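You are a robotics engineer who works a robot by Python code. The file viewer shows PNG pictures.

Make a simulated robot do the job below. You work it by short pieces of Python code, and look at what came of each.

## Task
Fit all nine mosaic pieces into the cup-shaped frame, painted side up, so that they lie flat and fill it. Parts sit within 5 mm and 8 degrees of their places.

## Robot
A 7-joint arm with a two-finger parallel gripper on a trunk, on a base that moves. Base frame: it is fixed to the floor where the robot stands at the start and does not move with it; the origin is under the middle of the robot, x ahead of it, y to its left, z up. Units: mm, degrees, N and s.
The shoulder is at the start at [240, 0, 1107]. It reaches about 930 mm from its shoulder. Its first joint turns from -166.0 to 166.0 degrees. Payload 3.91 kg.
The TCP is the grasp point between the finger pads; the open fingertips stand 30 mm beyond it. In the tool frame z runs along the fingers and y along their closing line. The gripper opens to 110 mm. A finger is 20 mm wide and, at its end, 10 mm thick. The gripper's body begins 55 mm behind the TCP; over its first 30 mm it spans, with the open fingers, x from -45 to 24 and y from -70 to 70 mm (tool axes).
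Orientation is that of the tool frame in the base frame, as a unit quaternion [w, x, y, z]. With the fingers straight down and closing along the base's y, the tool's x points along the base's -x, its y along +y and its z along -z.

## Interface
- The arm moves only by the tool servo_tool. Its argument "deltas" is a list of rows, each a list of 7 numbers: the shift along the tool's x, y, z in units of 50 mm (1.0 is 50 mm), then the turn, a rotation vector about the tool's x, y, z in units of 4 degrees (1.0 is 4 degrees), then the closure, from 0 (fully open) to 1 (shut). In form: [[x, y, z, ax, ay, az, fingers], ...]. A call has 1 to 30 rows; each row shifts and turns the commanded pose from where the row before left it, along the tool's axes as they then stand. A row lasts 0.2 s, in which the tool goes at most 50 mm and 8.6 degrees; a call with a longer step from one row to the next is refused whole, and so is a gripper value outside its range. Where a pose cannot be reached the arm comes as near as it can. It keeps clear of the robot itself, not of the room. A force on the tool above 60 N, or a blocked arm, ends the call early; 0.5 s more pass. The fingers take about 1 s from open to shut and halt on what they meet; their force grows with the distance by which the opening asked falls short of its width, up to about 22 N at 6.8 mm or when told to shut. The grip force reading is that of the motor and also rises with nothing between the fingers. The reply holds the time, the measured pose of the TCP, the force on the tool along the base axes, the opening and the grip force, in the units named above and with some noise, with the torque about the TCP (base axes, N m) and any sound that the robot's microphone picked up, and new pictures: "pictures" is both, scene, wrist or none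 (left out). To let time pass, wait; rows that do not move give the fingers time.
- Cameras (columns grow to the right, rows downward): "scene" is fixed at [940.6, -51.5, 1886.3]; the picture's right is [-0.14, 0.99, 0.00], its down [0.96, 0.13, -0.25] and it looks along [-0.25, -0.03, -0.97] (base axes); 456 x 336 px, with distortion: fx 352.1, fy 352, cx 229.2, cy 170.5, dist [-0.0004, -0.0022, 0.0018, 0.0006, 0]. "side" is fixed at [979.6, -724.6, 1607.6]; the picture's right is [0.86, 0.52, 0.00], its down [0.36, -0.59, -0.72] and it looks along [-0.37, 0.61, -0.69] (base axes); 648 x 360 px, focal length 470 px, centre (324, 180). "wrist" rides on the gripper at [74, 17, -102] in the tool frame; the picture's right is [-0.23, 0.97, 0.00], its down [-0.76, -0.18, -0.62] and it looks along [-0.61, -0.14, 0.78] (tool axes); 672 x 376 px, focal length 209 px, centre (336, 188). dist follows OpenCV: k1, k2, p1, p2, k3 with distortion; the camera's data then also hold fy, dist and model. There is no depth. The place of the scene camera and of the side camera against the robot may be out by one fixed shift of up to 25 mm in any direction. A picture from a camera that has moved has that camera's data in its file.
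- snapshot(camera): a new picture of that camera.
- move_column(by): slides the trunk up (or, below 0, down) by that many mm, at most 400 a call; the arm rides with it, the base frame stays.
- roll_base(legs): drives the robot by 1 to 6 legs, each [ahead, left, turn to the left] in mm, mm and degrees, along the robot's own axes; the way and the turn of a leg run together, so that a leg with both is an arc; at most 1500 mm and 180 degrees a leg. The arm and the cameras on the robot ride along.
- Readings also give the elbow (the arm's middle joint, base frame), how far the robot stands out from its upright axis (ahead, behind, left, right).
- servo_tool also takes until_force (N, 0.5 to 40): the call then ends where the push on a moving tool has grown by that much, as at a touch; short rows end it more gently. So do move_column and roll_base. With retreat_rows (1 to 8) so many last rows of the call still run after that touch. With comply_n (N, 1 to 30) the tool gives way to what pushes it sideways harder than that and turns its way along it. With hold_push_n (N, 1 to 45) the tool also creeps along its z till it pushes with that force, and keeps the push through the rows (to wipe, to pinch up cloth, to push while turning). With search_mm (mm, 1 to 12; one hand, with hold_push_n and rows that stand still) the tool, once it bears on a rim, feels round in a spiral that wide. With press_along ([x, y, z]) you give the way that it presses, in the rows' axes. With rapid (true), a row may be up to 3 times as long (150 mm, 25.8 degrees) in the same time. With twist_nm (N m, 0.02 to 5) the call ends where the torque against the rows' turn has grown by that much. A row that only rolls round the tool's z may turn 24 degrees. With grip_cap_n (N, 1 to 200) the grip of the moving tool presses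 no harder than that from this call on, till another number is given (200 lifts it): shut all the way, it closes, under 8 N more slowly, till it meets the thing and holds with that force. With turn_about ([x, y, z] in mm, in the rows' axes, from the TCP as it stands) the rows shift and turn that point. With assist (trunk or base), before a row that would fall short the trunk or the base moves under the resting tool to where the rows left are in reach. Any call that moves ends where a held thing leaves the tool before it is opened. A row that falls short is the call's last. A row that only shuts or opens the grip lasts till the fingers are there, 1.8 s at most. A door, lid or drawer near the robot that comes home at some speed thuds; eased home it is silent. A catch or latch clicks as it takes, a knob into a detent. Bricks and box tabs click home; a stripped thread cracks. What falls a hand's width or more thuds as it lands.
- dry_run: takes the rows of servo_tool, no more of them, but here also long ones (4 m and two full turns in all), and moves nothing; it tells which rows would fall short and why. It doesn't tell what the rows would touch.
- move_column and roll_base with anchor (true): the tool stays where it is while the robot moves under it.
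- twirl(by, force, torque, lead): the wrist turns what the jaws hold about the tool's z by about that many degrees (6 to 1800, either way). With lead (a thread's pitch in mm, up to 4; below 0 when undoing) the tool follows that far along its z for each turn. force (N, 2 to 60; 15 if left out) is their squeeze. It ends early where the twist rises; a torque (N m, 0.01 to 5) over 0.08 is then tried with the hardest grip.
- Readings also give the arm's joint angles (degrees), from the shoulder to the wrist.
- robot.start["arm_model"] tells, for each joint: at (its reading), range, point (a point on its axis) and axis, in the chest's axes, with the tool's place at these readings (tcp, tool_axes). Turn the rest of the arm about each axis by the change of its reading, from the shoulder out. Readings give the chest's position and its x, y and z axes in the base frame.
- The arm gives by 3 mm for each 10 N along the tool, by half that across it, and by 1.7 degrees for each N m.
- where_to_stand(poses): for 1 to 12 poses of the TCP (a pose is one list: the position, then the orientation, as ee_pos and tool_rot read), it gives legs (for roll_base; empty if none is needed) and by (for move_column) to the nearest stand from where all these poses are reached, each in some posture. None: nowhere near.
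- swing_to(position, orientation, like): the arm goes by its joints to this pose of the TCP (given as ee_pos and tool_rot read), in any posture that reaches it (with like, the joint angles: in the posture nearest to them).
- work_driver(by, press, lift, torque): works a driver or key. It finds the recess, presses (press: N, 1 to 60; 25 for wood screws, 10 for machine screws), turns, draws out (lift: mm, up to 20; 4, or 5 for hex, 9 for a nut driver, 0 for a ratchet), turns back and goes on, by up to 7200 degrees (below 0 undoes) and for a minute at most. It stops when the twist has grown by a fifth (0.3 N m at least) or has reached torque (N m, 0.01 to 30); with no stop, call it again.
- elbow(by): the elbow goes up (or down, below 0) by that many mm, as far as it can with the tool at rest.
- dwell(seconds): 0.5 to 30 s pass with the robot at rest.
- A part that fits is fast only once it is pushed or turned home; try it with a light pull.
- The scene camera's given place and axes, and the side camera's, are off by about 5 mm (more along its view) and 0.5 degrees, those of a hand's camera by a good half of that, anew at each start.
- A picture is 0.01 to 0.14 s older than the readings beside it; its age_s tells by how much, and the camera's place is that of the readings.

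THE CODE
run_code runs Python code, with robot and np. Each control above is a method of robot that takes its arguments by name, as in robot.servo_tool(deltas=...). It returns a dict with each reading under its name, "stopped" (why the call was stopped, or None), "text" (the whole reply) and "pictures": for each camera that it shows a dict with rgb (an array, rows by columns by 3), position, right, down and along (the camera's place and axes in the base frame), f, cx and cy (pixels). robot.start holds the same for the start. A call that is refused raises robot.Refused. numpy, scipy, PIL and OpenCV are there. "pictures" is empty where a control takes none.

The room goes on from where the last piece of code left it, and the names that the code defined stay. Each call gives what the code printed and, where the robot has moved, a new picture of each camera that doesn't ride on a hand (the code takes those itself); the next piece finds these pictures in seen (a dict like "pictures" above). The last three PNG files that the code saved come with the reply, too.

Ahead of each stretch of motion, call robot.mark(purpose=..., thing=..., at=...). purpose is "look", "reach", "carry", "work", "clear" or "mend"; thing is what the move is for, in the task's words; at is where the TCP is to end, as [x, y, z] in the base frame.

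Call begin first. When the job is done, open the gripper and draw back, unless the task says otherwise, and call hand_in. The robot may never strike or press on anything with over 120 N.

Request:
begin()

```text
The code runs in /workdir/runs/start0.
time: 0.0
ee_pos: [415.8, -506.1, 1078.5]
tool_rot: [0.0, 0.0, 1.0, 0.0]
force: [0.0, 0.6, 0.1]
moment: [-0.02, 0.01, 0.01]
grip_width: 109.6
grasp_force: 0.1
joint angles: [24.9, 104.7, 78.6, 88.4, 75.4, 101.4, 63.8]
elbow: [541.5, -176.3, 1203.7]
trunk travel left (down, up): [-622.0, 61.0]
robot x, y, heading: [0.5, -0.4, 0.0]
stands out: [608.0, 340.0, 340.0, 577.0]
chest position: [139.1, 0.5, 1107.0]
chest axes: [[1.0, 0.0, 0.0], [0.0, 1.0, 0.0], [0.0, 0.0, 1.0]]
at 0 s; pictures: scene, side
```

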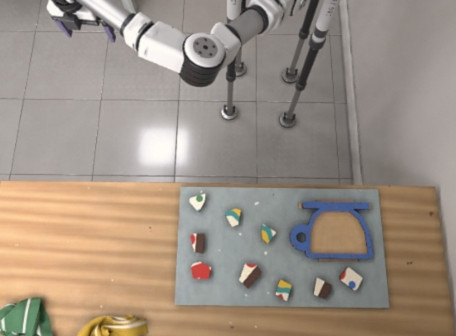

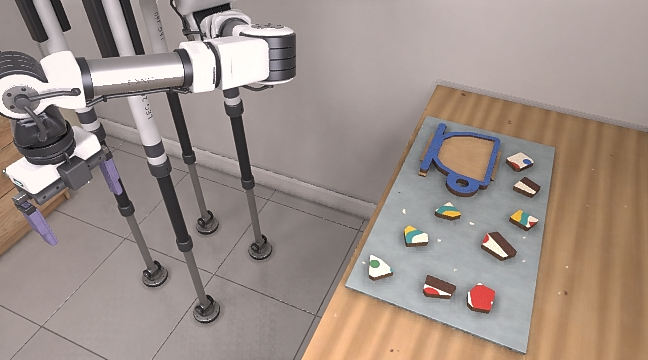

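```python
import numpy as np, cv2
from PIL import Image
print(robot.start.keys())
for k,v in robot.start.items():
    if k!='pictures': print(k, v)
for k,p in robot.start['pictures'].items():
    print(k, {a:(b if a!='rgb' else b.shape) for a,b in p.items()})
P=robot.start['pictures']
a=P['scene']['rgb']; b=P['side']['rgb']
Image.fromarray(a[175:320,165:400]).resize((235*5,145*5),Image.BICUBIC).save('a.png')
Image.fromarray(b[105:360,335:570]).resize((235*4,255*4),Image.BICUBIC).save('b.png')
```

```text
dict_keys(['stopped', 'text', 'time', 'ee_pos', 'tool_rot', 'force', 'moment', 'grip_width', 'grasp_force', 'joint angles', 'elbow', 'trunk travel left (down, up)', 'robot x, y, heading', 'stands out', 'chest position', 'chest axes', 'pictures', 'arm_model'])
stopped None
text time: 0.0
ee_pos: [415.8, -506.1, 1078.5]
tool_rot: [0.0, 0.0, 1.0, 0.0]
force: [0.0, 0.6, 0.1]
moment: [-0.02, 0.01, 0.01]
grip_width: 109.6
grasp_force: 0.1
joint angles: [24.9, 104.7, 78.6, 88.4, 75.4, 101.4, 63.8]
elbow: [541.5, -176.3, 1203.7]
trunk travel left (down, up): [-622.0, 61.0]
robot x, y, heading: [0.5, -0.4, 0.0]
stands out: [608.0, 340.0, 340.0, 577.0]
chest position: [139.1, 0.5, 1107.0]
chest axes: [[1.0, 0.0, 0.0], [0.0, 1.0, 0.0], [0.0, 0.0, 1.0]]
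time 0.0
ee_pos [415.8, -506.1, 1078.5]
tool_rot [0.0, 0.0, 1.0, 0.0]
force [0.0, 0.6, 0.1]
moment [-0.02, 0.01, 0.01]
grip_width 109.6
grasp_force 0.1
joint angles [24.9, 104.7, 78.6, 88.4, 75.4, 101.4, 63.8]
elbow [541.5, -176.3, 1203.7]
trunk travel left (down, up) [-622.0, 61.0]
robot x, y, heading [0.5, -0.4, 0.0]
stands out [608.0, 340.0, 340.0, 577.0]
chest position [139.1, 0.5, 1107.0]
chest axes [[1.0, 0.0, 0.0], [0.0, 1.0, 0.0], [0.0, 0.0, 1.0]]
arm_model {'at': [24.88, 104.65, 78.61, 88.35, 75.36, 101.42, 63.84], 'range': [[-164.0, 164.0], [-66.0, 124.0], [-147.0, 147.0], [2.0, 147.0], [-164.0, 164.0], [-115.0, 115.0], [-172.0, 172.0]], 'point': [[100.0, 0.0, 100.0], [100.0, 0.0, 0.0], [194.8, -44.0, 27.3], [399.8, -177.2, 97.8], [381.4, -292.0, 129.4], [275.6, -507.3, 177.9], [275.5, -507.3, 107.9]], 'axis': [[0.0, 0.0, -1.0], [-0.4208, -0.9072, 0.0], [0.8777, -0.4071, 0.253], [0.1419, -0.2835, -0.9484], [-0.4324, -0.8796, 0.1982], [0.8974, -0.4412, -0.0004], [-0.0004, 0.0, -1.0]], 'slides': [False, False, False, False, False, False, False], 'tcp': [275.5, -507.3, -27.1], 'tool_axes': [[-1.0, 0.0004, 0.0004], [0.0004, 1.0, 0.0], [-0.0004, 0.0, -1.0]]}
scene {'position': array([ 940.6,  -51.5, 1886.3]), 'right': array([-0.1359,  0.9907,  0.    ]), 'down': array([ 0.9587,  0.1315, -0.2521]), 'along': array([-0.2498, -0.0343, -0.9677]), 'f': 352.1, 'cx': 229.2, 'cy': 170.5, 'fy': 352.0, 'dist': array([-0.0004, -0.0022,  0.0018,  0.0006,  0.    ]), 'model': 'radial', 'age_s': 0.076, 'rgb': (336, 456, 3)}
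wrist {'position': array([ 341.3, -491.5, 1182. ]), 'right': array([ 2.275e-01,  9.738e-01, -6.000e-04]), 'down': array([ 0.7621, -0.1777,  0.6227]), 'along': array([ 0.6062, -0.142 , -0.7825]), 'f': 209.1, 'cx': 336.0, 'cy': 188.0, 'age_s': 0.042, 'rgb': (376, 672, 3)}
side {'position': array([ 979.6, -724.6, 1607.6]), 'right': array([0.8554, 0.518 , 0.    ]), 'down': array([ 0.36  , -0.5945, -0.719 ]), 'along': array([-0.3725,  0.615 , -0.695 ]), 'f': 470.1, 'cx': 324.0, 'cy': 180.0, 'age_s': 0.071, 'rgb': (360, 648, 3)}
at 0 s; pictures: a.png, b.png
```

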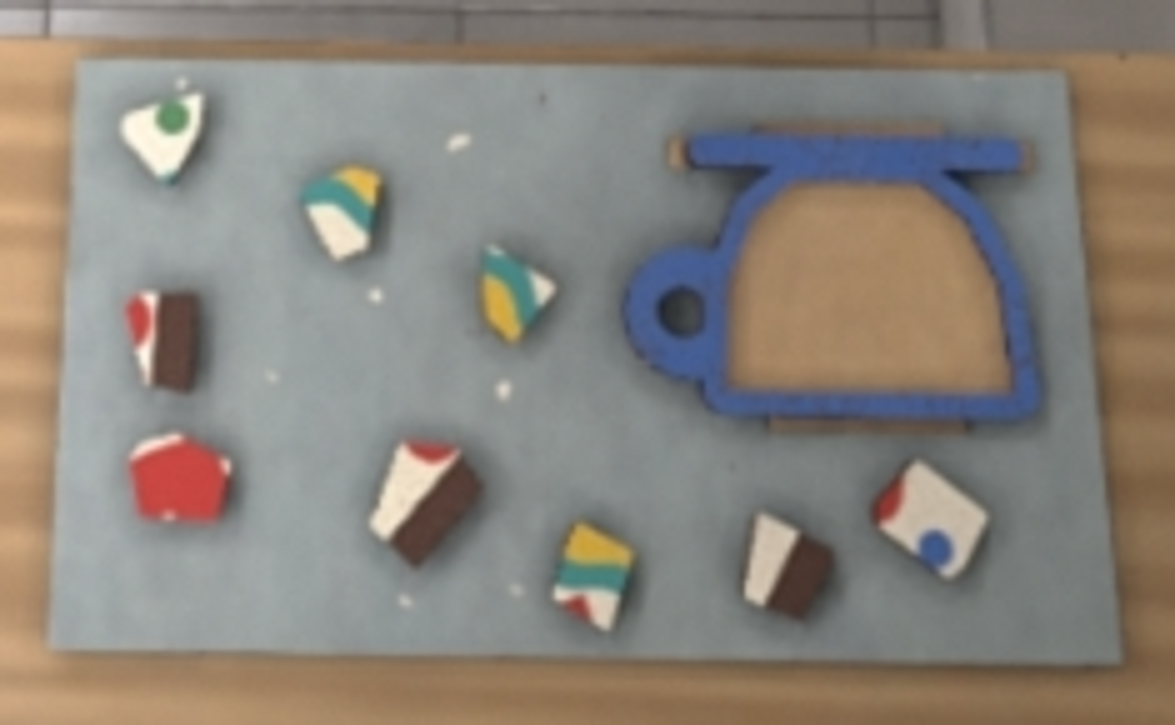

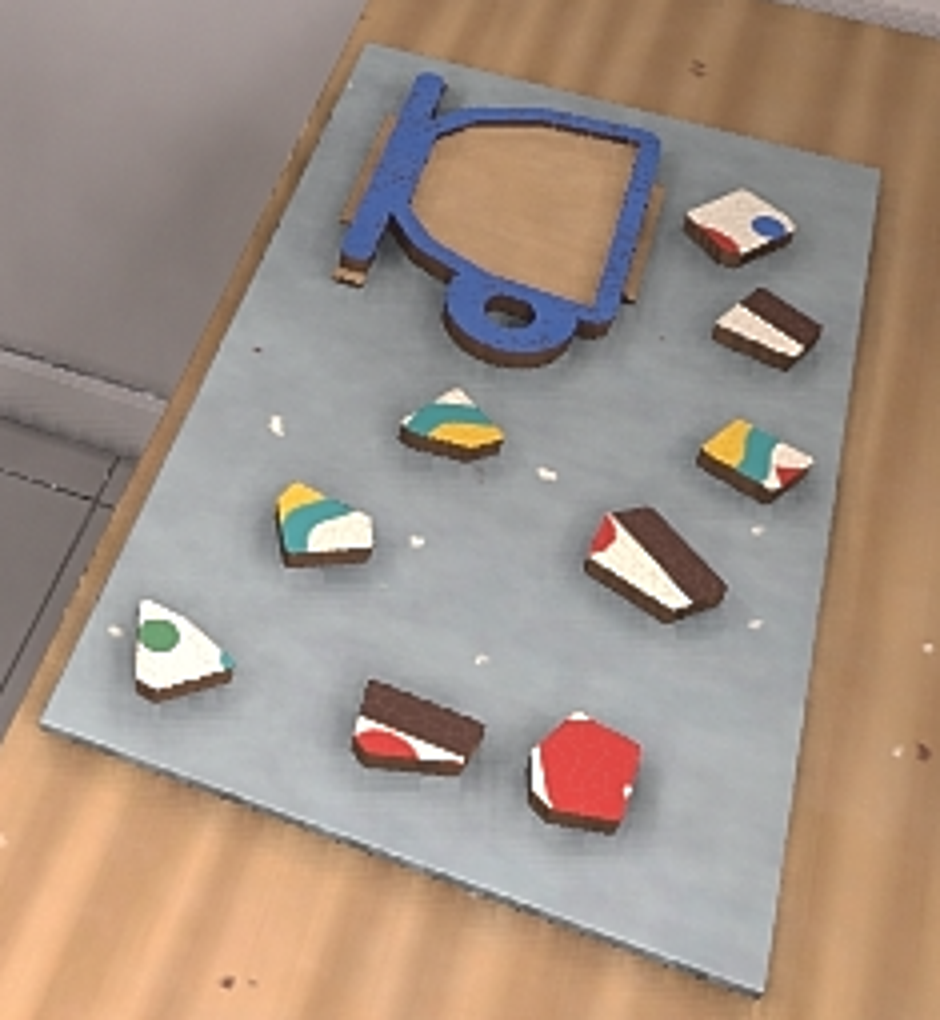

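```python
def ray(c,u,v):
    x=(u-c['cx'])/c['f']; y=(v-c['cy'])/c.get('fy',c['f'])
    if 'dist' in c and c['dist'] is not None:
        K=np.array([[c['f'],0,c['cx']],[0,c.get('fy',c['f']),c['cy']],[0,0,1]])
        x,y=cv2.undistortPoints(np.array([[[u,v]]],float),K,np.array(c['dist']))[0,0]
    d=np.array(c['right'])*x+np.array(c['down'])*y+np.array(c['along'])
    return np.array(c['position'],float),d/np.linalg.norm(d)
def proj(c,X):
    X=np.atleast_2d(X)-np.array(c['position'])
    z=X@np.array(c['along']); x=X@np.array(c['right'])/z; y=X@np.array(c['down'])/z
    if 'dist' in c and c['dist'] is not None:
        k1,k2,p1,p2,k3=c['dist']; r2=x*x+y*y; rad=1+k1*r2+k2*r2*r2+k3*r2**3
        x,y=x*rad+2*p1*x*y+p2*(r2+2*x*x), y*rad+p1*(r2+2*y*y)+2*p2*x*y
    return np.stack([x*c['f']+c['cx'], y*c.get('fy',c['f'])+c['cy']],-1)
def tri(obs):
    A=np.zeros((3,3));b=np.zeros(3)
    for c,u,v in obs:
        o,d=ray(c,u,v); M=np.eye(3)-np.outer(d,d); A+=M;b+=M@o
    X=np.linalg.solve(A,b)
    return X,[np.round(proj(c,X)[0]-[u,v],1) for c,u,v in obs]
def onz(c,u,v,z):
    o,d=ray(c,u,v); return o+d*(z-o[2])/d[2]
sc=P['scene']; sd=P['side']
A=lambda x,y:(165+(x+.5)/5-.5,175+(y+.5)/5-.5)
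B=lambda x,y:(335+(x+.5)/4-.5,105+(y+.5)/4-.5)
prs={'matNR':((78,60),(42,722)),'matFR':((50,650),(765,990)),'matFL':((1122,662),(880,170)),'matNL':((1066,71),(368,44)),
'green':((172,117),(159,634)),'blue':((935,548),(768,226)),'hole':((681,311),(511,311)),'red':((181,482),(586,770))}
for k,(p,q) in prs.items():
    print(k,*tri([(sc,*A(*p)),(sd,*B(*q))]))
def avg(cam,n=8):
    fr=[];
    for i in range(n):
        r=robot.snapshot(camera=cam); p=r['pictures'][cam]; fr.append(p['rgb'].astype(float))
    p=dict(p); p['rgb']=np.mean(fr,0); return p
r=robot.snapshot(camera='wrist'); print(r.keys()); 
Image.fromarray(r['pictures']['wrist']['rgb']).save('w.png')
print(r['text'])
```

```text
matNR [ 732.70315716 -238.14680445  783.73735822] [array([-0. ,  0.8]), array([-1.2, -0.6])]
matFR [1084.52875609 -194.08142193  786.92364098] [array([-0.2,  1.2]), array([-2. , -0.8])]
matFL [1004.40795858  426.4328782   792.49932201] [array([0. , 1.1]), array([-1.2, -0.3])]
matNL [655.10819036 384.75814142 790.3210063 ] [array([-0. ,  0.7]), array([-0.8, -0.3])]
green [ 764.07710435 -170.78345852  802.28416036] [array([-0. ,  0.9]), array([-1.2, -0.6])]
blue [955.25925279 310.40571419 807.76894675] [array([-0. ,  0.9]), array([-1. , -0.3])]
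hole [840.18702505 152.69706386 805.87288452] [array([-0.,  1.]), array([-1.2, -0.5])]
red [ 979.5960848  -131.72398167  797.61362115] [array([-0.1,  1. ]), array([-1.5, -0.6])]
dict_keys(['stopped', 'text', 'taken', 'pictures'])
taken
at 0 s; pictures: w.png
```

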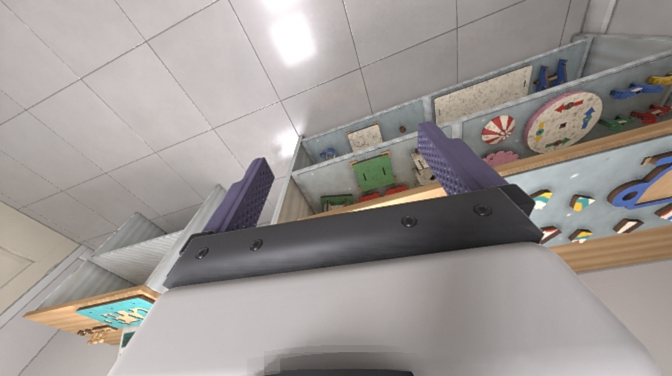

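```python
SC=avg('scene',16); SD=avg('side',16)
def rect(c,z,x0,x1,y0,y1,s,interp=cv2.INTER_CUBIC):
    # image: columns = +y, rows = +x (as the scene camera)
    xs=np.arange(x0,x1,1/s); ys=np.arange(y0,y1,1/s)
    X,Y=np.meshgrid(xs,ys,indexing='ij')
    uv=proj(c,np.stack([X.ravel(),Y.ravel(),np.full(X.size,z)],-1)).astype(np.float32).reshape(len(xs),len(ys),2)
    return np.clip(cv2.remap(c['rgb'].astype(np.float32),uv[...,0],uv[...,1],interp),0,255).astype(np.uint8)
Image.fromarray(rect(SC,803,680,1060,-230,400,2.2)).save('a.png')
Image.fromarray(rect(SD,803,680,1060,-230,400,2.2)).save('b.png')
Image.fromarray(np.clip(SD['rgb'],0,255).astype(np.uint8)[115:235,410:545]).resize((135*9,120*9),Image.LANCZOS).save('c.png')
```

```text
at 0 s; pictures: a.png, b.png, c.png
```

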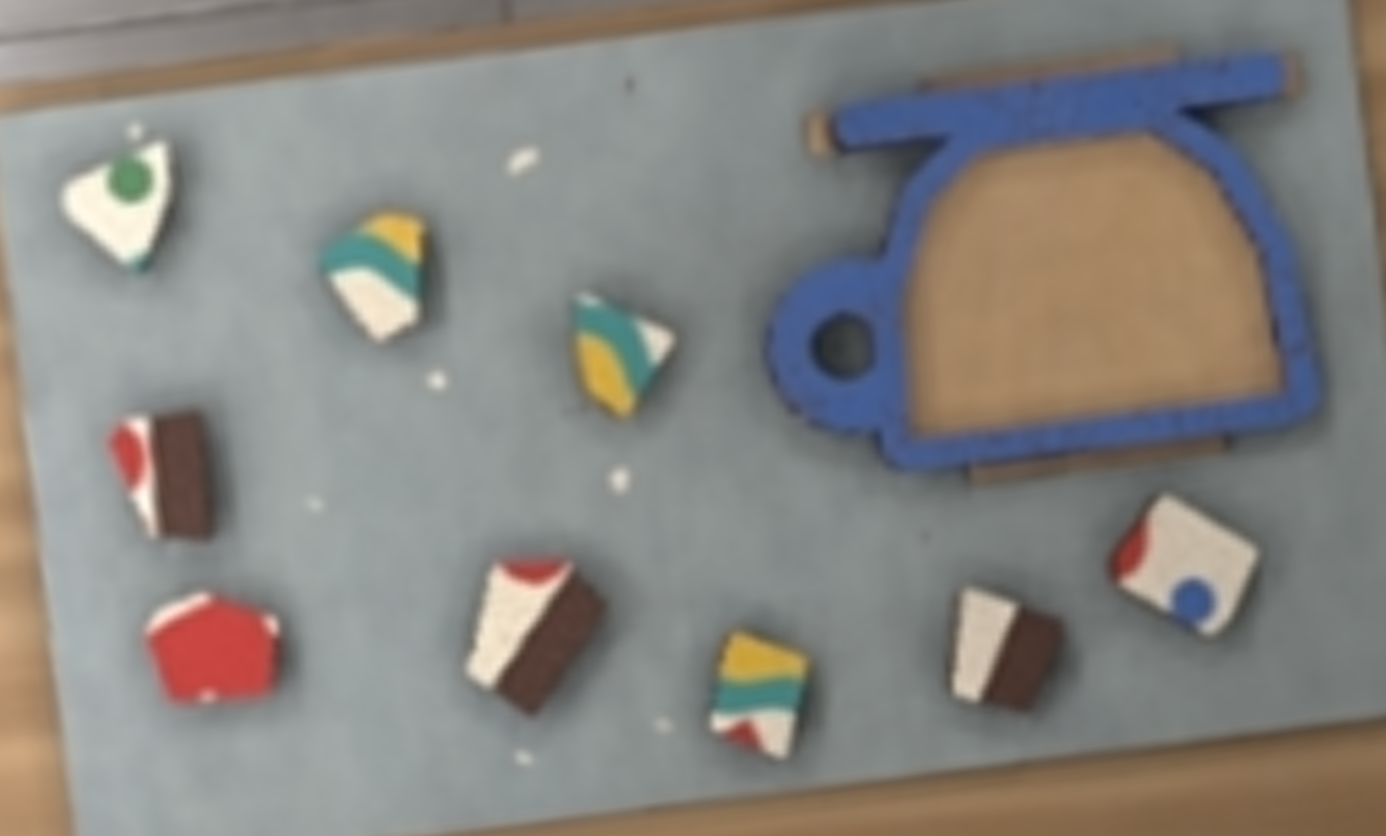

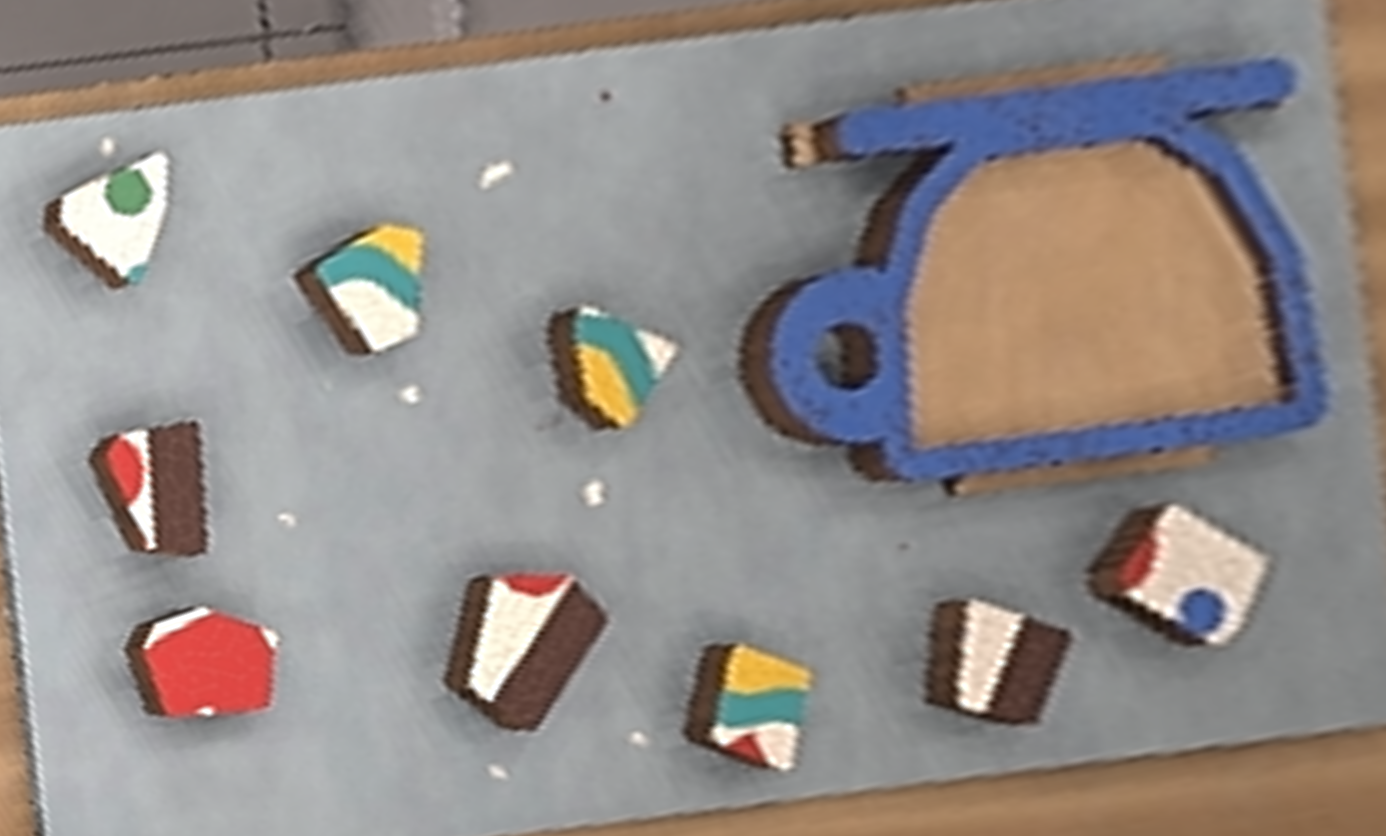

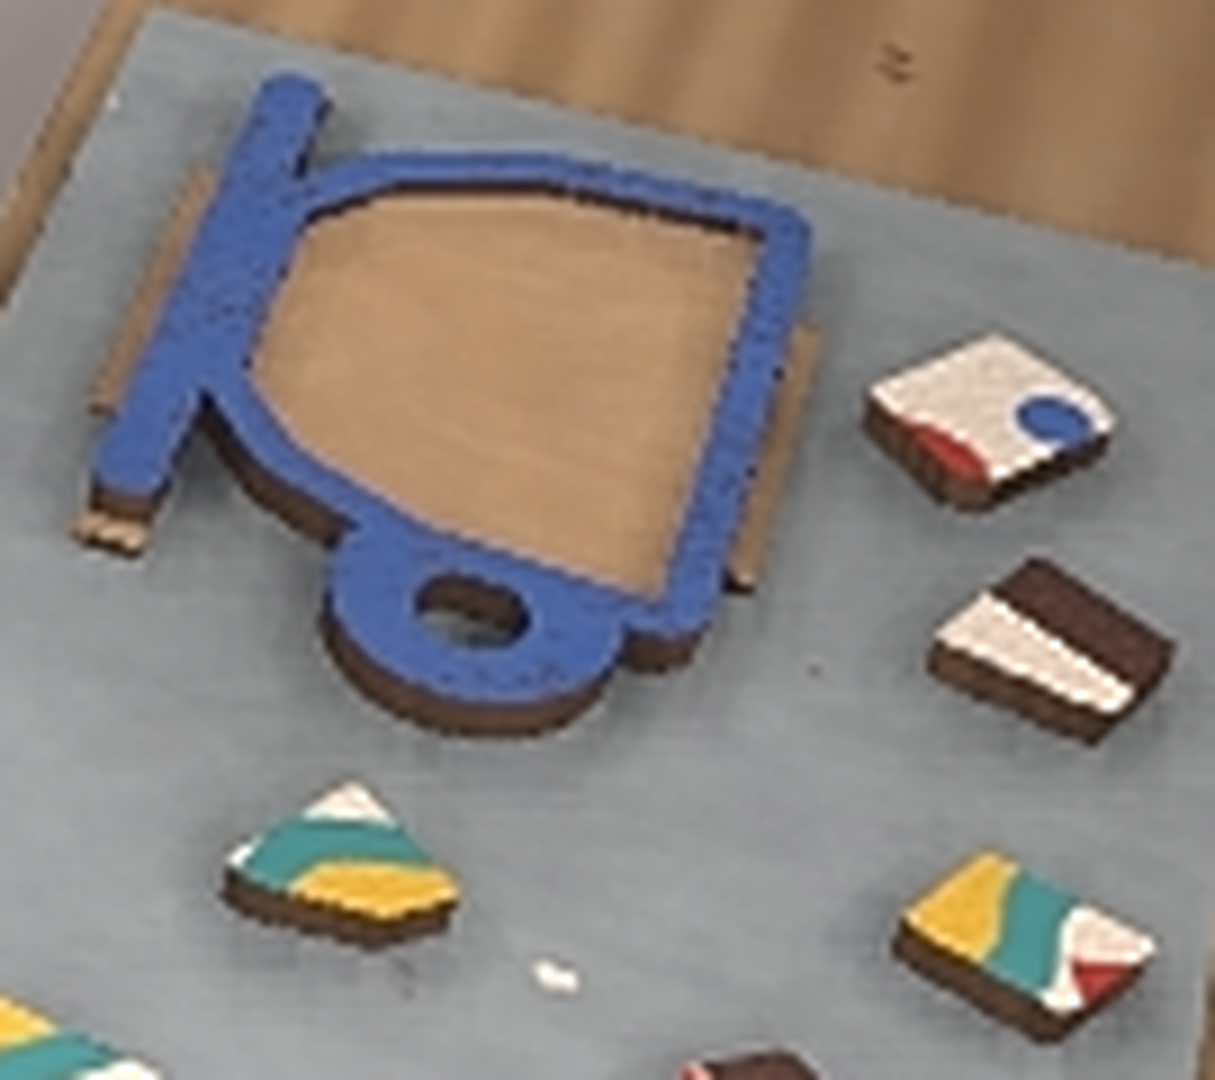

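```python
from PIL import ImageDraw
cen={'G':(770,-175),'Y1':(803,-58),'Y2':(838,50),'B1':(895,-155),'R':(975,-133),'B2':(966,12),'Y3':(995,115),'B3':(975,226),'U':(936,308)}
def tiles(c,z,off=(0,0),s=5,h=45):
    T=[]
    for k,(x,y) in cen.items():
        x+=off[0];y+=off[1]
        im=Image.fromarray(rect(c,z,x-h,x+h,y-h,y+h,s,cv2.INTER_LANCZOS4)[:2*h*s,:2*h*s]); d=ImageDraw.Draw(im); d.text((3,3),k,fill=(0,0,0))
        for t in range(0,2*h*s,50):
            d.line([(t,0),(t,4)],fill=(0,0,0)); d.line([(0,t),(4,t)],fill=(0,0,0))
        T.append(np.array(im))
    return np.vstack([np.hstack(T[i*3:i*3+3]) for i in range(3)])
Image.fromarray(tiles(SC,803)).save('a.png')
Image.fromarray(tiles(SD,803,(5,0))).save('b.png')
Image.fromarray(rect(SC,803,690,910,120,380,5,cv2.INTER_LANCZOS4)).save('c.png')
```

```text
at 0 s; pictures: a.png, b.png, c.png
```

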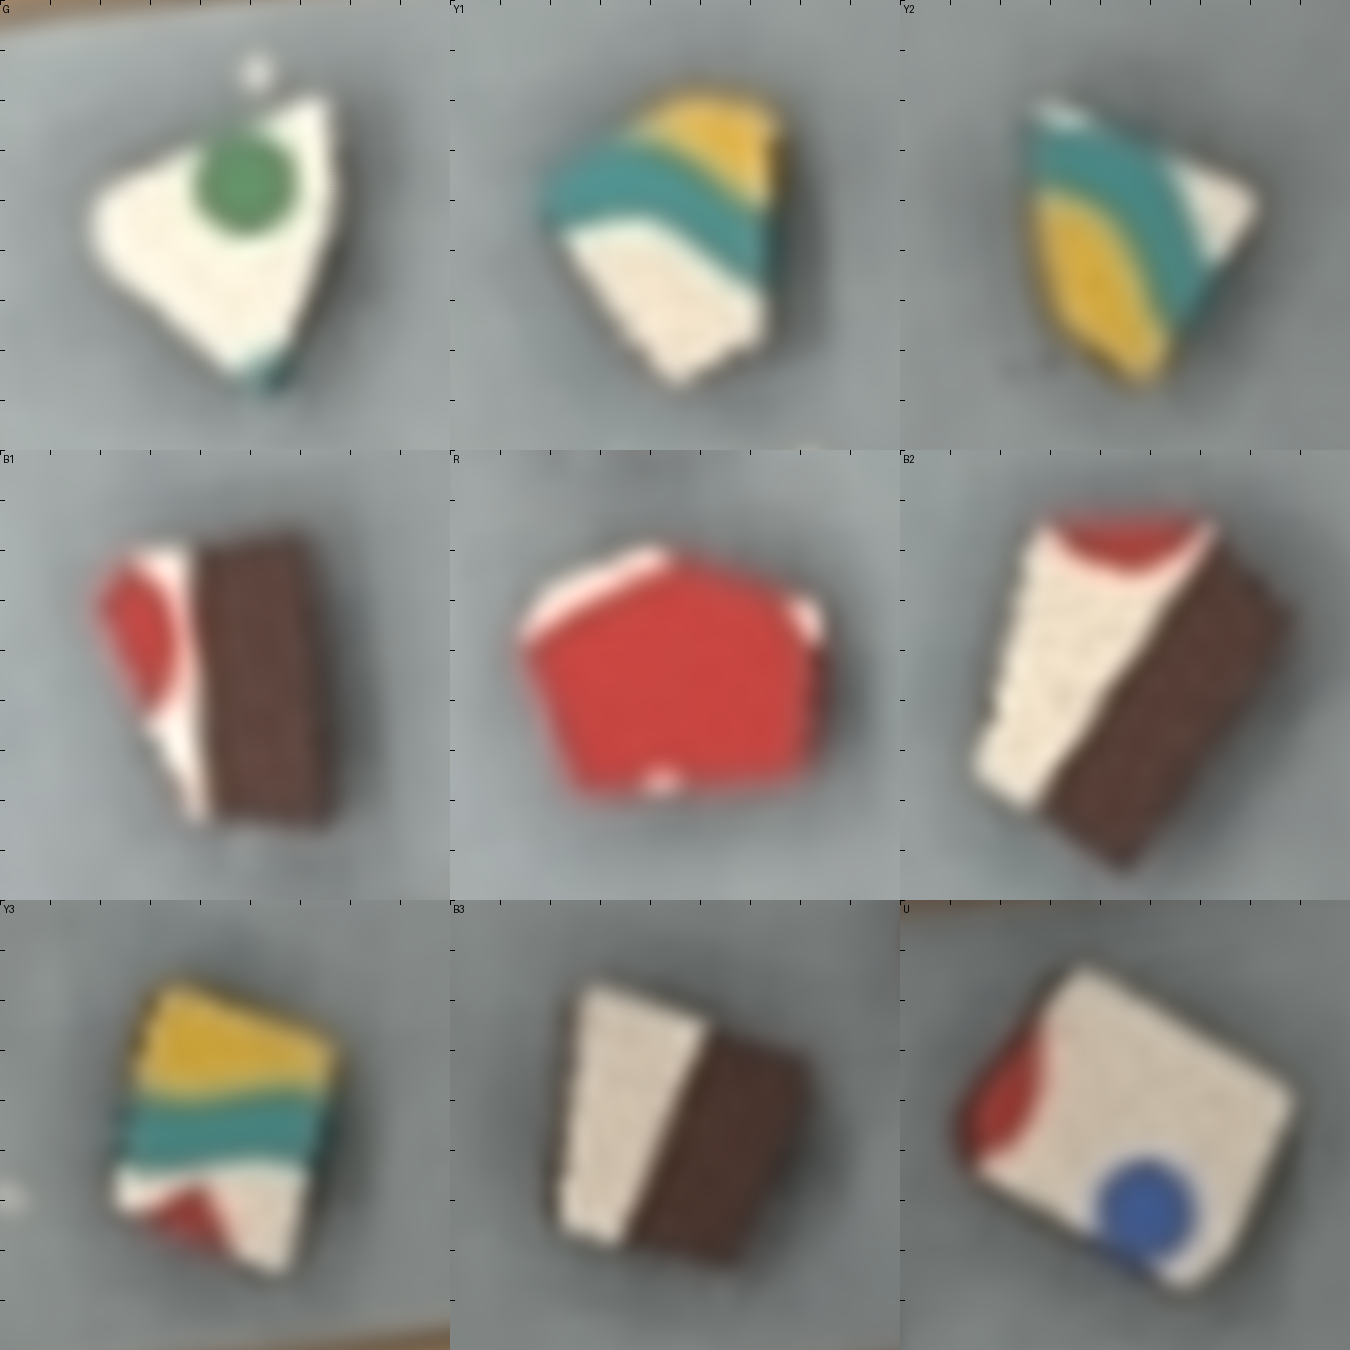

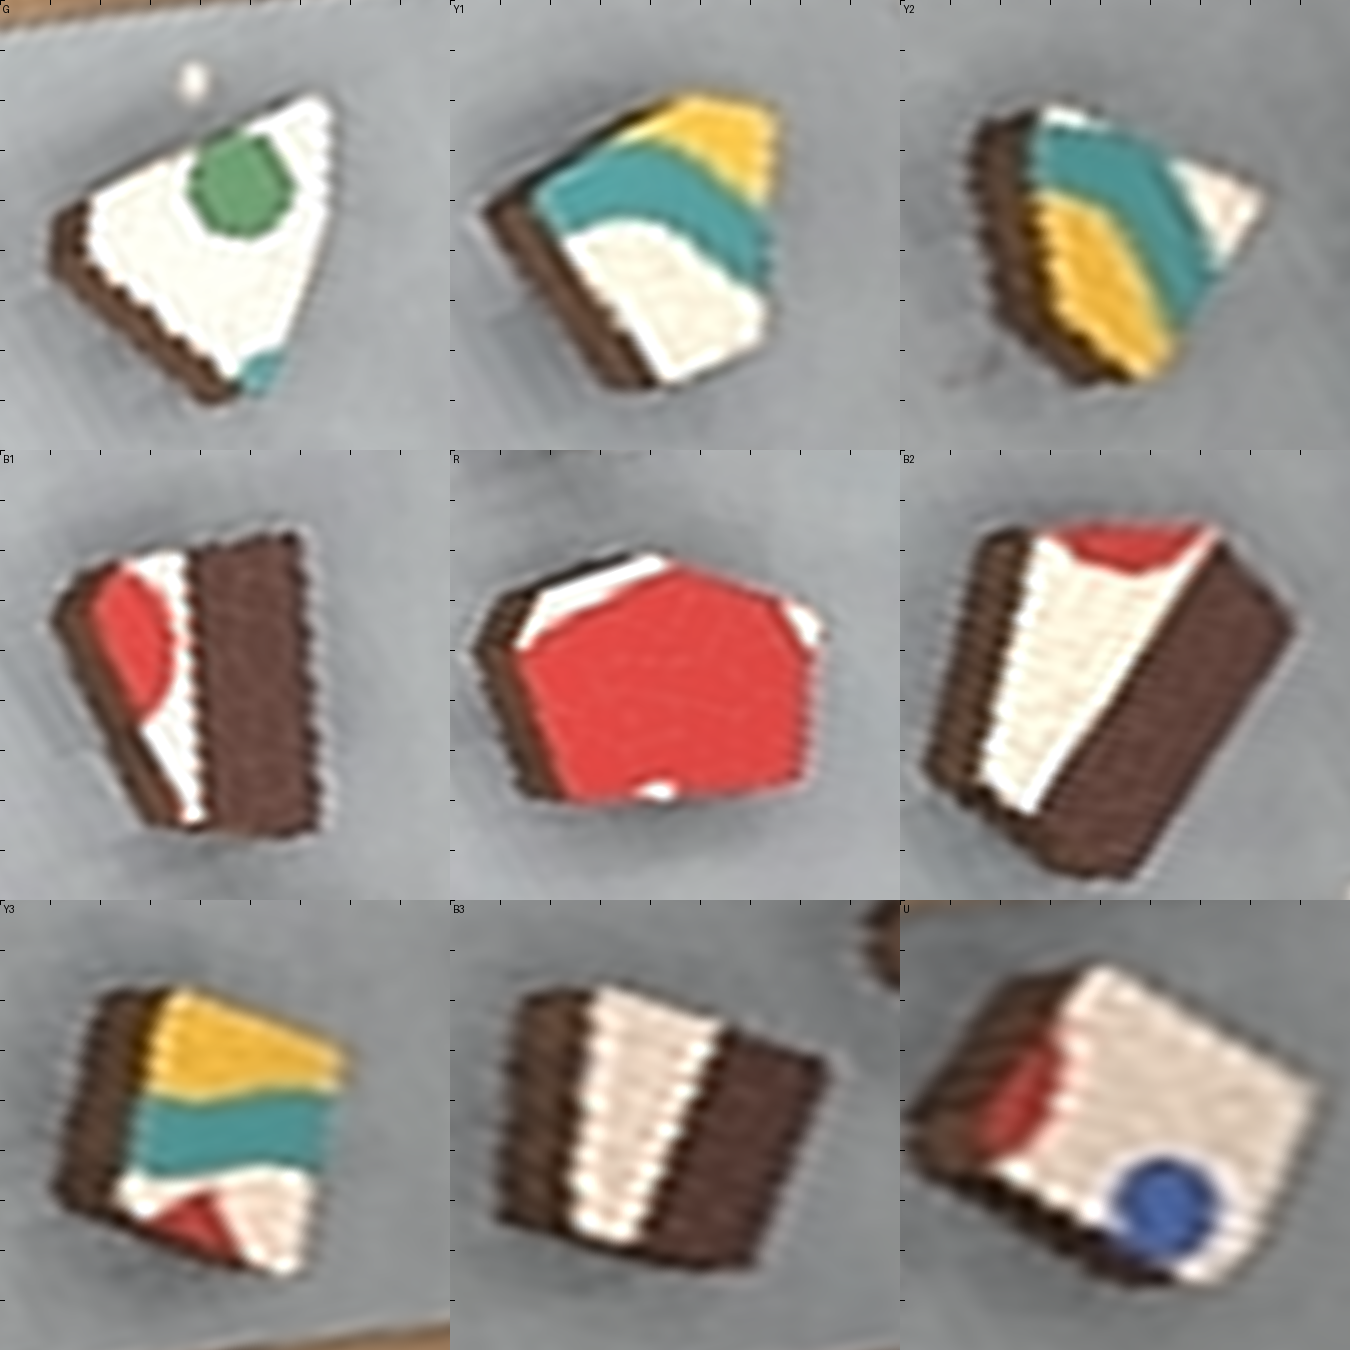

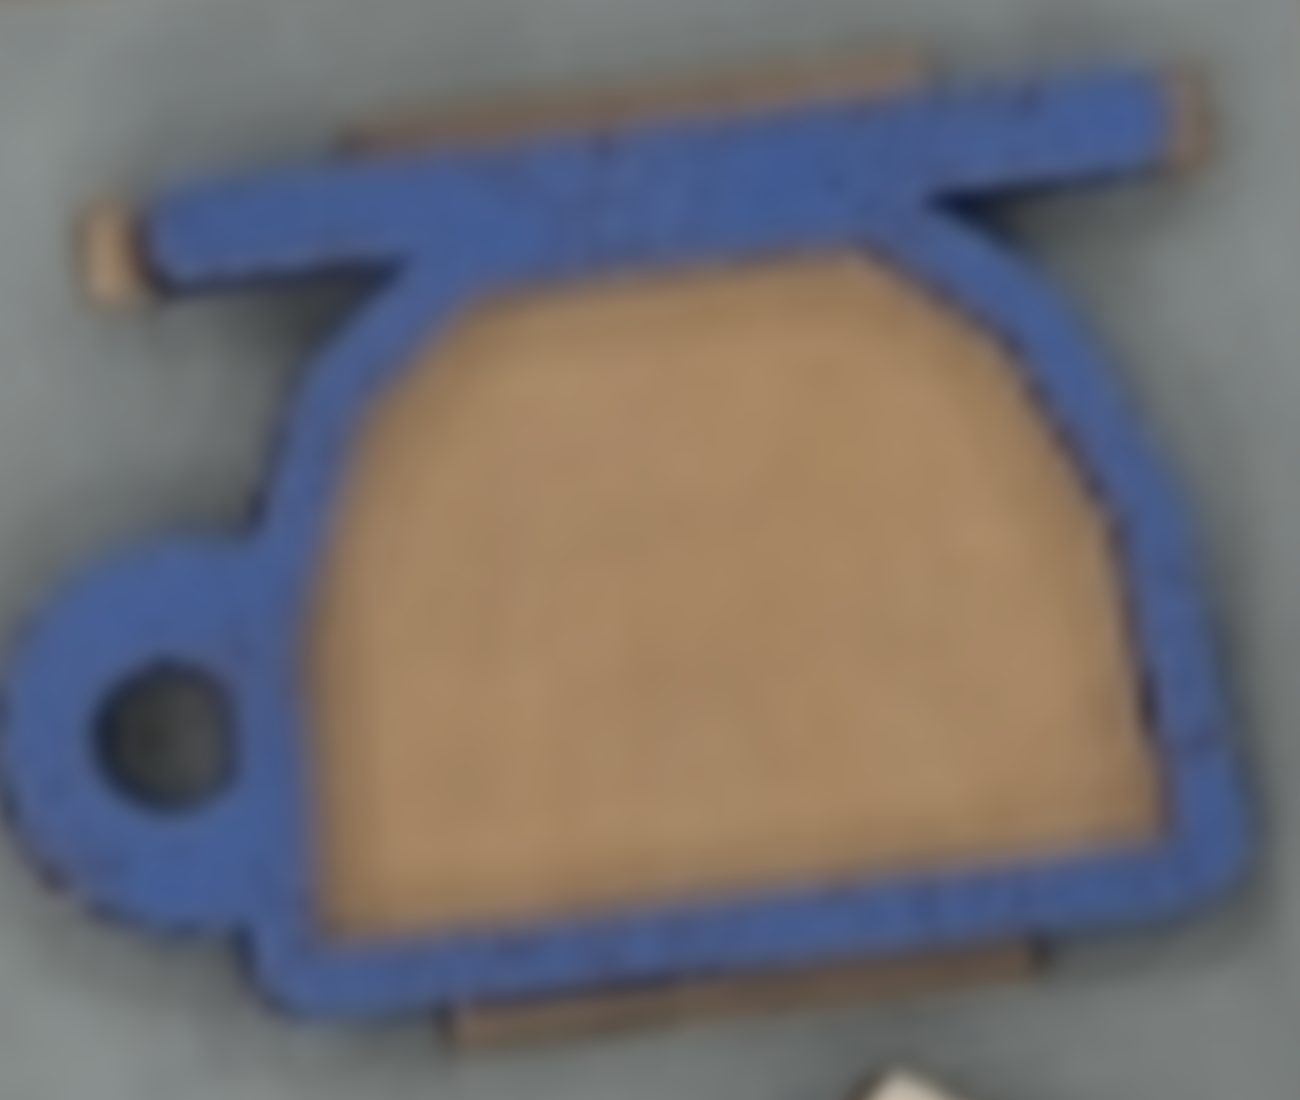

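```python
from scipy.optimize import least_squares
names=list(cen)
px={'G':[(325,88),(335,200),(268,400),(85,255),(88,200)],
'Y1':[(690,88),(782,100),(768,335),(675,390),(533,195)],
'Y2':[(1035,95),(1265,195),(1150,392),(1050,322),(1025,190)],
'B1':[(305,533),(335,832),(190,825),(92,595),(115,555)],
'R':[(660,543),(825,603),(810,785),(575,803),(517,635),(540,592)],
'B2':[(1035,515),(1215,515),(1297,620),(1130,880),(970,770)],
'Y3':[(168,978),(342,1045),(290,1282),(108,1205),(135,1060)],
'B3':[(588,980),(815,1060),(742,1272),(555,1232)],
'U':[(1080,960),(1300,1092),(1245,1235),(1195,1298),(965,1165),(955,1115)]}
poly0={}
for i,k in enumerate(names):
    p=np.array(px[k],float)-[450*(i%3),450*(i//3)]
    poly0[k]=np.stack([cen[k][0]-45+p[:,1]/5,cen[k][1]-45+p[:,0]/5],-1)
fp=np.array([(480,295),(860,245),(1005,345),(1115,520),(1170,840),(325,945),(300,610),(370,410)],float)
F0=np.stack([690+fp[:,1]/5,120+fp[:,0]/5],-1)
def area(p): return 0.5*np.sum(p[:,0]*np.roll(p[:,1],-1)-p[:,1]*np.roll(p[:,0],-1))
def centroid(p):
    q=np.roll(p,-1,0); cr=p[:,0]*q[:,1]-p[:,1]*q[:,0]; return ((p+q)*cr[:,None]).sum(0)/(3*cr.sum())
for k in names: print(k,np.round(area(poly0[k])),np.round(np.linalg.norm(np.roll(poly0[k],-1,0)-poly0[k],axis=1),1))
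print('F',area(F0),np.round(np.linalg.norm(np.roll(F0,-1,0)-F0,axis=1),1),sum(area(p) for p in poly0.values()))
def R2(a): a=np.radians(a); return np.array([[np.cos(a),-np.sin(a)],[np.sin(a),np.cos(a)]])
def place(p,t): c=centroid(p); return (p-c)@R2(t[2]).T+t[:2]
# brute force: overlap-minimising assembly
def mask(p,s=2):
    m=np.zeros((180*s,220*s),np.uint8); cv2.fillPoly(m,[np.round(np.stack([(p[:,1]-160)*s,(p[:,0]-720)*s],-1)*16).astype(np.int32)],1,shift=4); return m
def pen(p,q):
    # signed separation of convex polygons (>0 apart)
    best=-1e9
    for a,b in((p,q),(q,p)):
        e=np.roll(a,-1,0)-a; n=np.stack([e[:,1],-e[:,0]],-1)*np.sign(area(a)); n/=np.linalg.norm(n,axis=1)[:,None]
        d=(b@n.T-(a*n).sum(1)).min(0).max(); best=max(best,d)
    return best
def inside(p,F):
    e=np.roll(F,-1,0)-F; n=np.stack([e[:,1],-e[:,0]],-1)*np.sign(area(F)); n/=np.linalg.norm(n,axis=1)[:,None]
    return -(p@n.T-(F*n).sum(1)).max(0)
def g(px_,py_): return [690+py_/5,120+px_/5]
init={'B2':g(480,820)+[-50],'B1':g(760,800)+[-90],'B3':g(1040,750)+[-65],'R':g(690,620)+[0],'U':g(940,540)+[0],'G':g(420,590)+[180],'Y1':g(520,400)+[0],'Y3':g(710,390)+[30],'Y2':g(900,360)+[180]}
def res(x,gap=1.5):
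    T=x.reshape(-1,3); Q=[place(poly0[k],t) for k,t in zip(names,T)]; r=[]
    for i in range(9):
        r+=list(np.minimum(inside(Q[i],F0)-gap,0))
        for j in range(i): r.append(min(pen(Q[i],Q[j])-gap,0))
    return np.array(r)
def draw(T,fn):
    s=5; out=rect(SC,803,690,910,120,380,s)
    for k in names:
        t=T[k]; c=centroid(poly0[k]); xs=np.arange(690,910,1/s); ys=np.arange(120,380,1/s); X,Y=np.meshgrid(xs,ys,indexing='ij')
        W=(np.stack([X.ravel(),Y.ravel()],-1)-t[:2])@R2(t[2])+c
        uv=proj(SC,np.c_[W,np.full(len(W),803)]).astype(np.float32).reshape(len(xs),len(ys),2)
        im=cv2.remap(SC['rgb'].astype(np.float32),uv[...,0],uv[...,1],cv2.INTER_CUBIC)
        q=place(poly0[k],np.array(t)); qq=np.round(np.stack([(q[:,1]-120)*s,(q[:,0]-690)*s],-1)).astype(np.int32)
        m=np.zeros(out.shape[:2],np.uint8); cv2.fillPoly(m,[qq],1); out[m>0]=np.clip(im[m>0],0,255); cv2.polylines(out,[qq],True,(0,0,0),1)
        cv2.putText(out,k,tuple(int(v) for v in qq.mean(0)),0,0.8,(0,0,0),2)
    Image.fromarray(out).save(fn)
draw({k:np.array(v) for k,v in init.items()},'a.png')
```

```text
G -1751.0 [22.5 42.2 46.7 11.  52.4]
Y1 -1897.0 [18.6 47.1 21.6 48.2 38. ]
Y2 -1643.0 [50.2 45.6 24.4 26.9 19.1]
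B1 -2106.0 [60.1 29.  50.   9.2 38.3]
R -2478.0 [35.1 36.5 47.1 35.5  9.8 25.9]
B2 -3050.0 [36.  26.6 61.8 38.8 52.6]
Y3 -1865.0 [37.3 48.5 39.5 29.5 17.7]
B3 -2048.0 [48.1 44.8 38.2 50.8]
U -2662.0 [51.3 30.6 16.1 53.1 10.2 39.8]
F -18751.0 [ 76.7  35.2  41.3  64.9 170.3  67.2  42.4  31.8] -19500.499999999956
at 0 s; pictures: a.png
```

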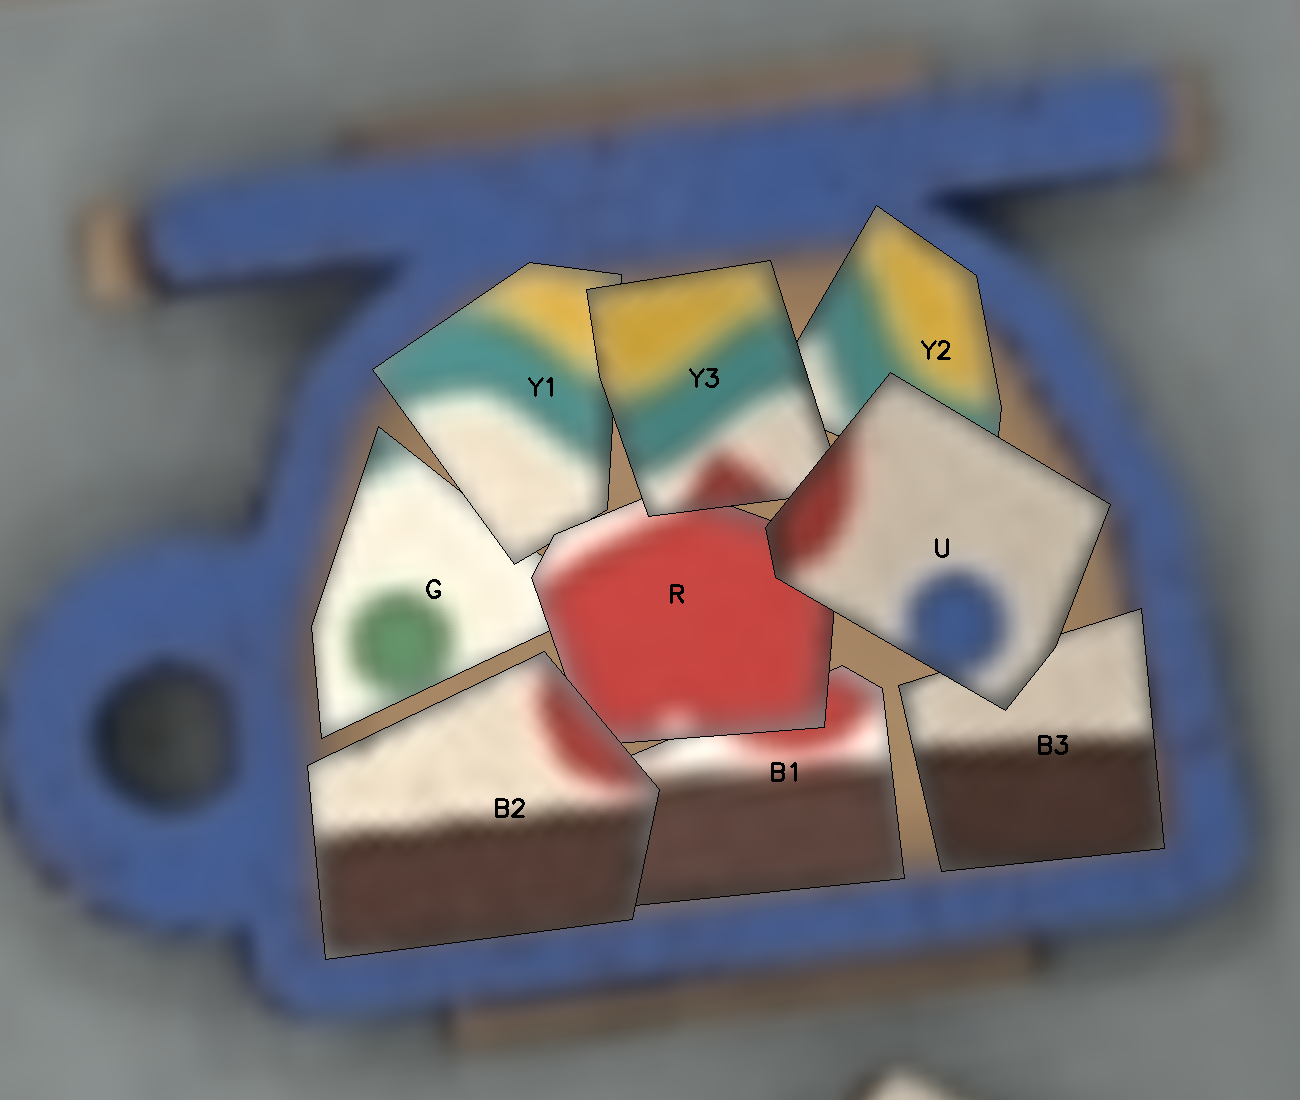

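```python
init={'B2':g(470,810)+[-50],'B1':g(790,790)+[-90],'B3':g(1040,750)+[-65],'R':g(690,600)+[18],'U':g(970,540)+[28],'G':g(420,590)+[180],'Y1':g(520,400)+[10],'Y3':g(720,380)+[25],'Y2':g(930,360)+[230]}
x0=np.array([init[k] for k in names],float).ravel()
s_=least_squares(lambda x:res(x,0.5),x0)
T0={k:t for k,t in zip(names,s_.x.reshape(-1,3))}
print({k:np.round(v,1) for k,v in T0.items()},s_.cost)
draw(T0,'a.png')
```

```text
{'G': array([811.1, 200.3, 180.2]), 'Y1': array([776.6, 221.4,  15.8]), 'Y2': array([761.9, 295.5, 222.4]), 'B1': array([852.8, 277.4, -88.6]), 'R': array([816.2, 259.4,  20. ]), 'B2': array([852.2, 213.8, -50.2]), 'Y3': array([769. , 257.9,  23.2]), 'B3': array([839.4, 328.7, -62. ]), 'U': array([799.6, 313.3,  50.6])} 53.75802919479775
at 0 s; pictures: a.png
```

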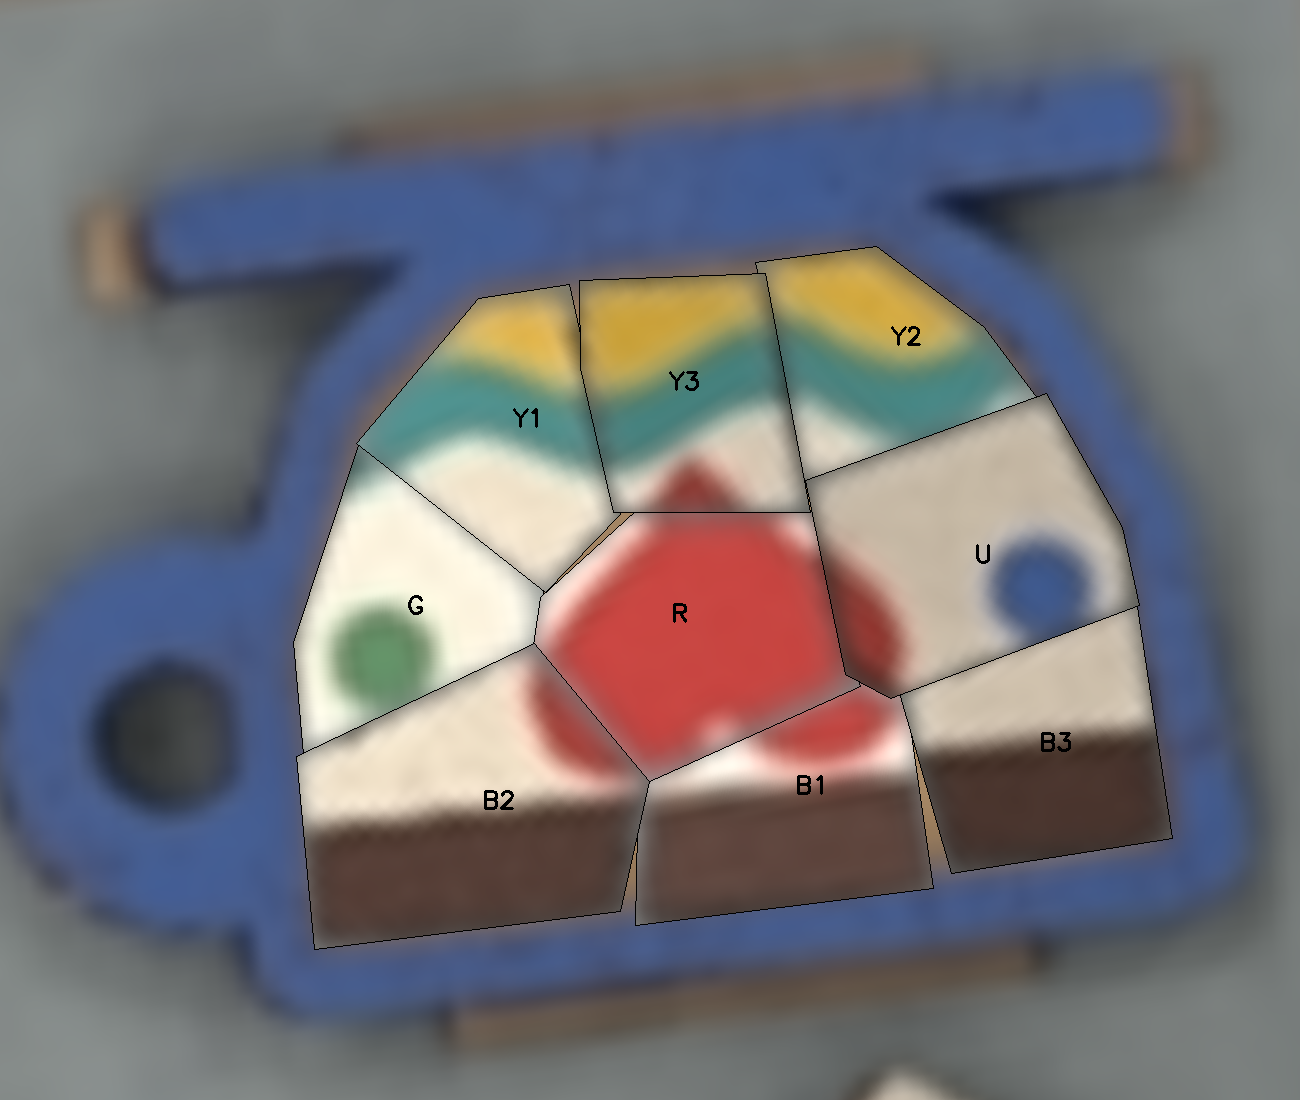

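```python
from scipy.spatial.transform import Rotation as Rot
def Rpsi(psi): return Rot.from_euler('z',psi,degrees=True).as_matrix()@np.diag([-1.,1,-1])
def q_of(R): x,y,z,w=Rot.from_matrix(R).as_quat(); return [w,x,y,z]
def R_of(q): return Rot.from_quat([q[1],q[2],q[3],q[0]]).as_matrix()
print('table edge',onz(SC,0,181,785),onz(SC,200,183,785),onz(SC,438,186,785))
print('wall',onz(SC,352,170,0),onz(SC,343,60,0), onz(SC,440,190,785),onz(SC,455,300,785))
poses=[[995,115,830]+q_of(Rpsi(180)),[975,226,830]+q_of(Rpsi(250)),[936,308,830]+q_of(Rpsi(130)),[975,-133,830]+q_of(Rpsi(180)),[770,-175,830]+q_of(Rpsi(90)),[762,295,830]+q_of(Rpsi(120)),[811,200,900]+q_of(Rpsi(270)),[995,115,930]+q_of(Rpsi(180))]
r=robot.where_to_stand(poses=[[float(v) for v in p] for p in poses]); print(r)
ps=np.array([robot.snapshot(camera='wrist')['pictures']['wrist']['position'] for i in range(6)]); print(ps)
```

```text
table edge [ 790.04579174 -815.52552318  785.        ] [ 709.99990757 -177.56340479  785.        ] [615.67127356 576.92197945 785.        ]
wall [358.02425631 554.62600107   0.        ] [-323.44467838  468.07160715    0.        ] [627.95731137 583.04957966 785.        ] [955.69989267 621.82268596 785.        ]
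{'stopped': None, 'text': 'legs: [[225.0, 0.0, 0.0]]\nby: 0.0', 'legs': [[225.0, 0.0, 0.0]], 'by': 0.0, 'pictures': {}}
[[ 341.3 -491.5 1182. ]
 [ 341.3 -491.5 1182. ]
 [ 341.3 -491.5 1182. ]
 [ 341.3 -491.5 1182. ]
 [ 341.3 -491.5 1182. ]
 [ 341.3 -491.5 1182. ]]
at 0 s; pictures: scene, side
```

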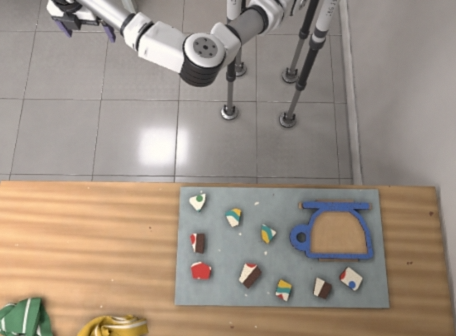

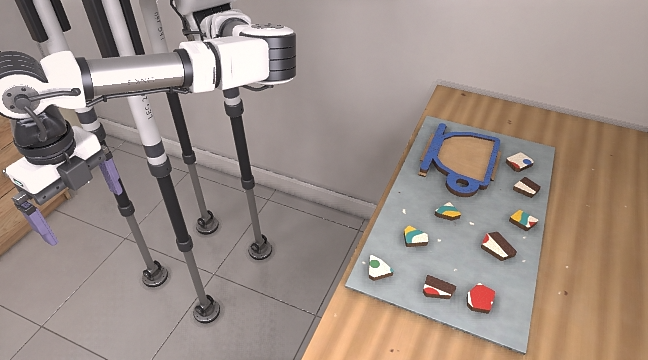

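```python
robot.mark(purpose="reach",thing="mosaic pieces",at=[641,-506,1078])
r=robot.roll_base(legs=[[225,0,0]]); print(r['text']); last=r
```

```text
time: 2.1
ee_pos: [641.9, -505.6, 1079.8]
tool_rot: [0.0, -0.001, 1.0, 0.0]
force: [0.6, -0.4, 0.7]
moment: [0.01, 0.03, -0.04]
grip_width: 109.6
grasp_force: 0.0
joint angles: [24.9, 104.7, 78.6, 88.4, 75.4, 101.4, 63.8]
elbow: [764.5, -173.4, 1203.8]
trunk travel left (down, up): [-622.0, 61.0]
robot x, y, heading: [220.9, 1.1, 0.2]
stands out: [608.0, 340.0, 340.0, 577.0]
chest position: [364.7, 1.6, 1106.2]
chest axes: [[1.0, 0.0023, -0.0002], [-0.0023, 1.0, 0.0], [0.0002, 0.0, 1.0]]
at 2 s; pictures: scene, side
```

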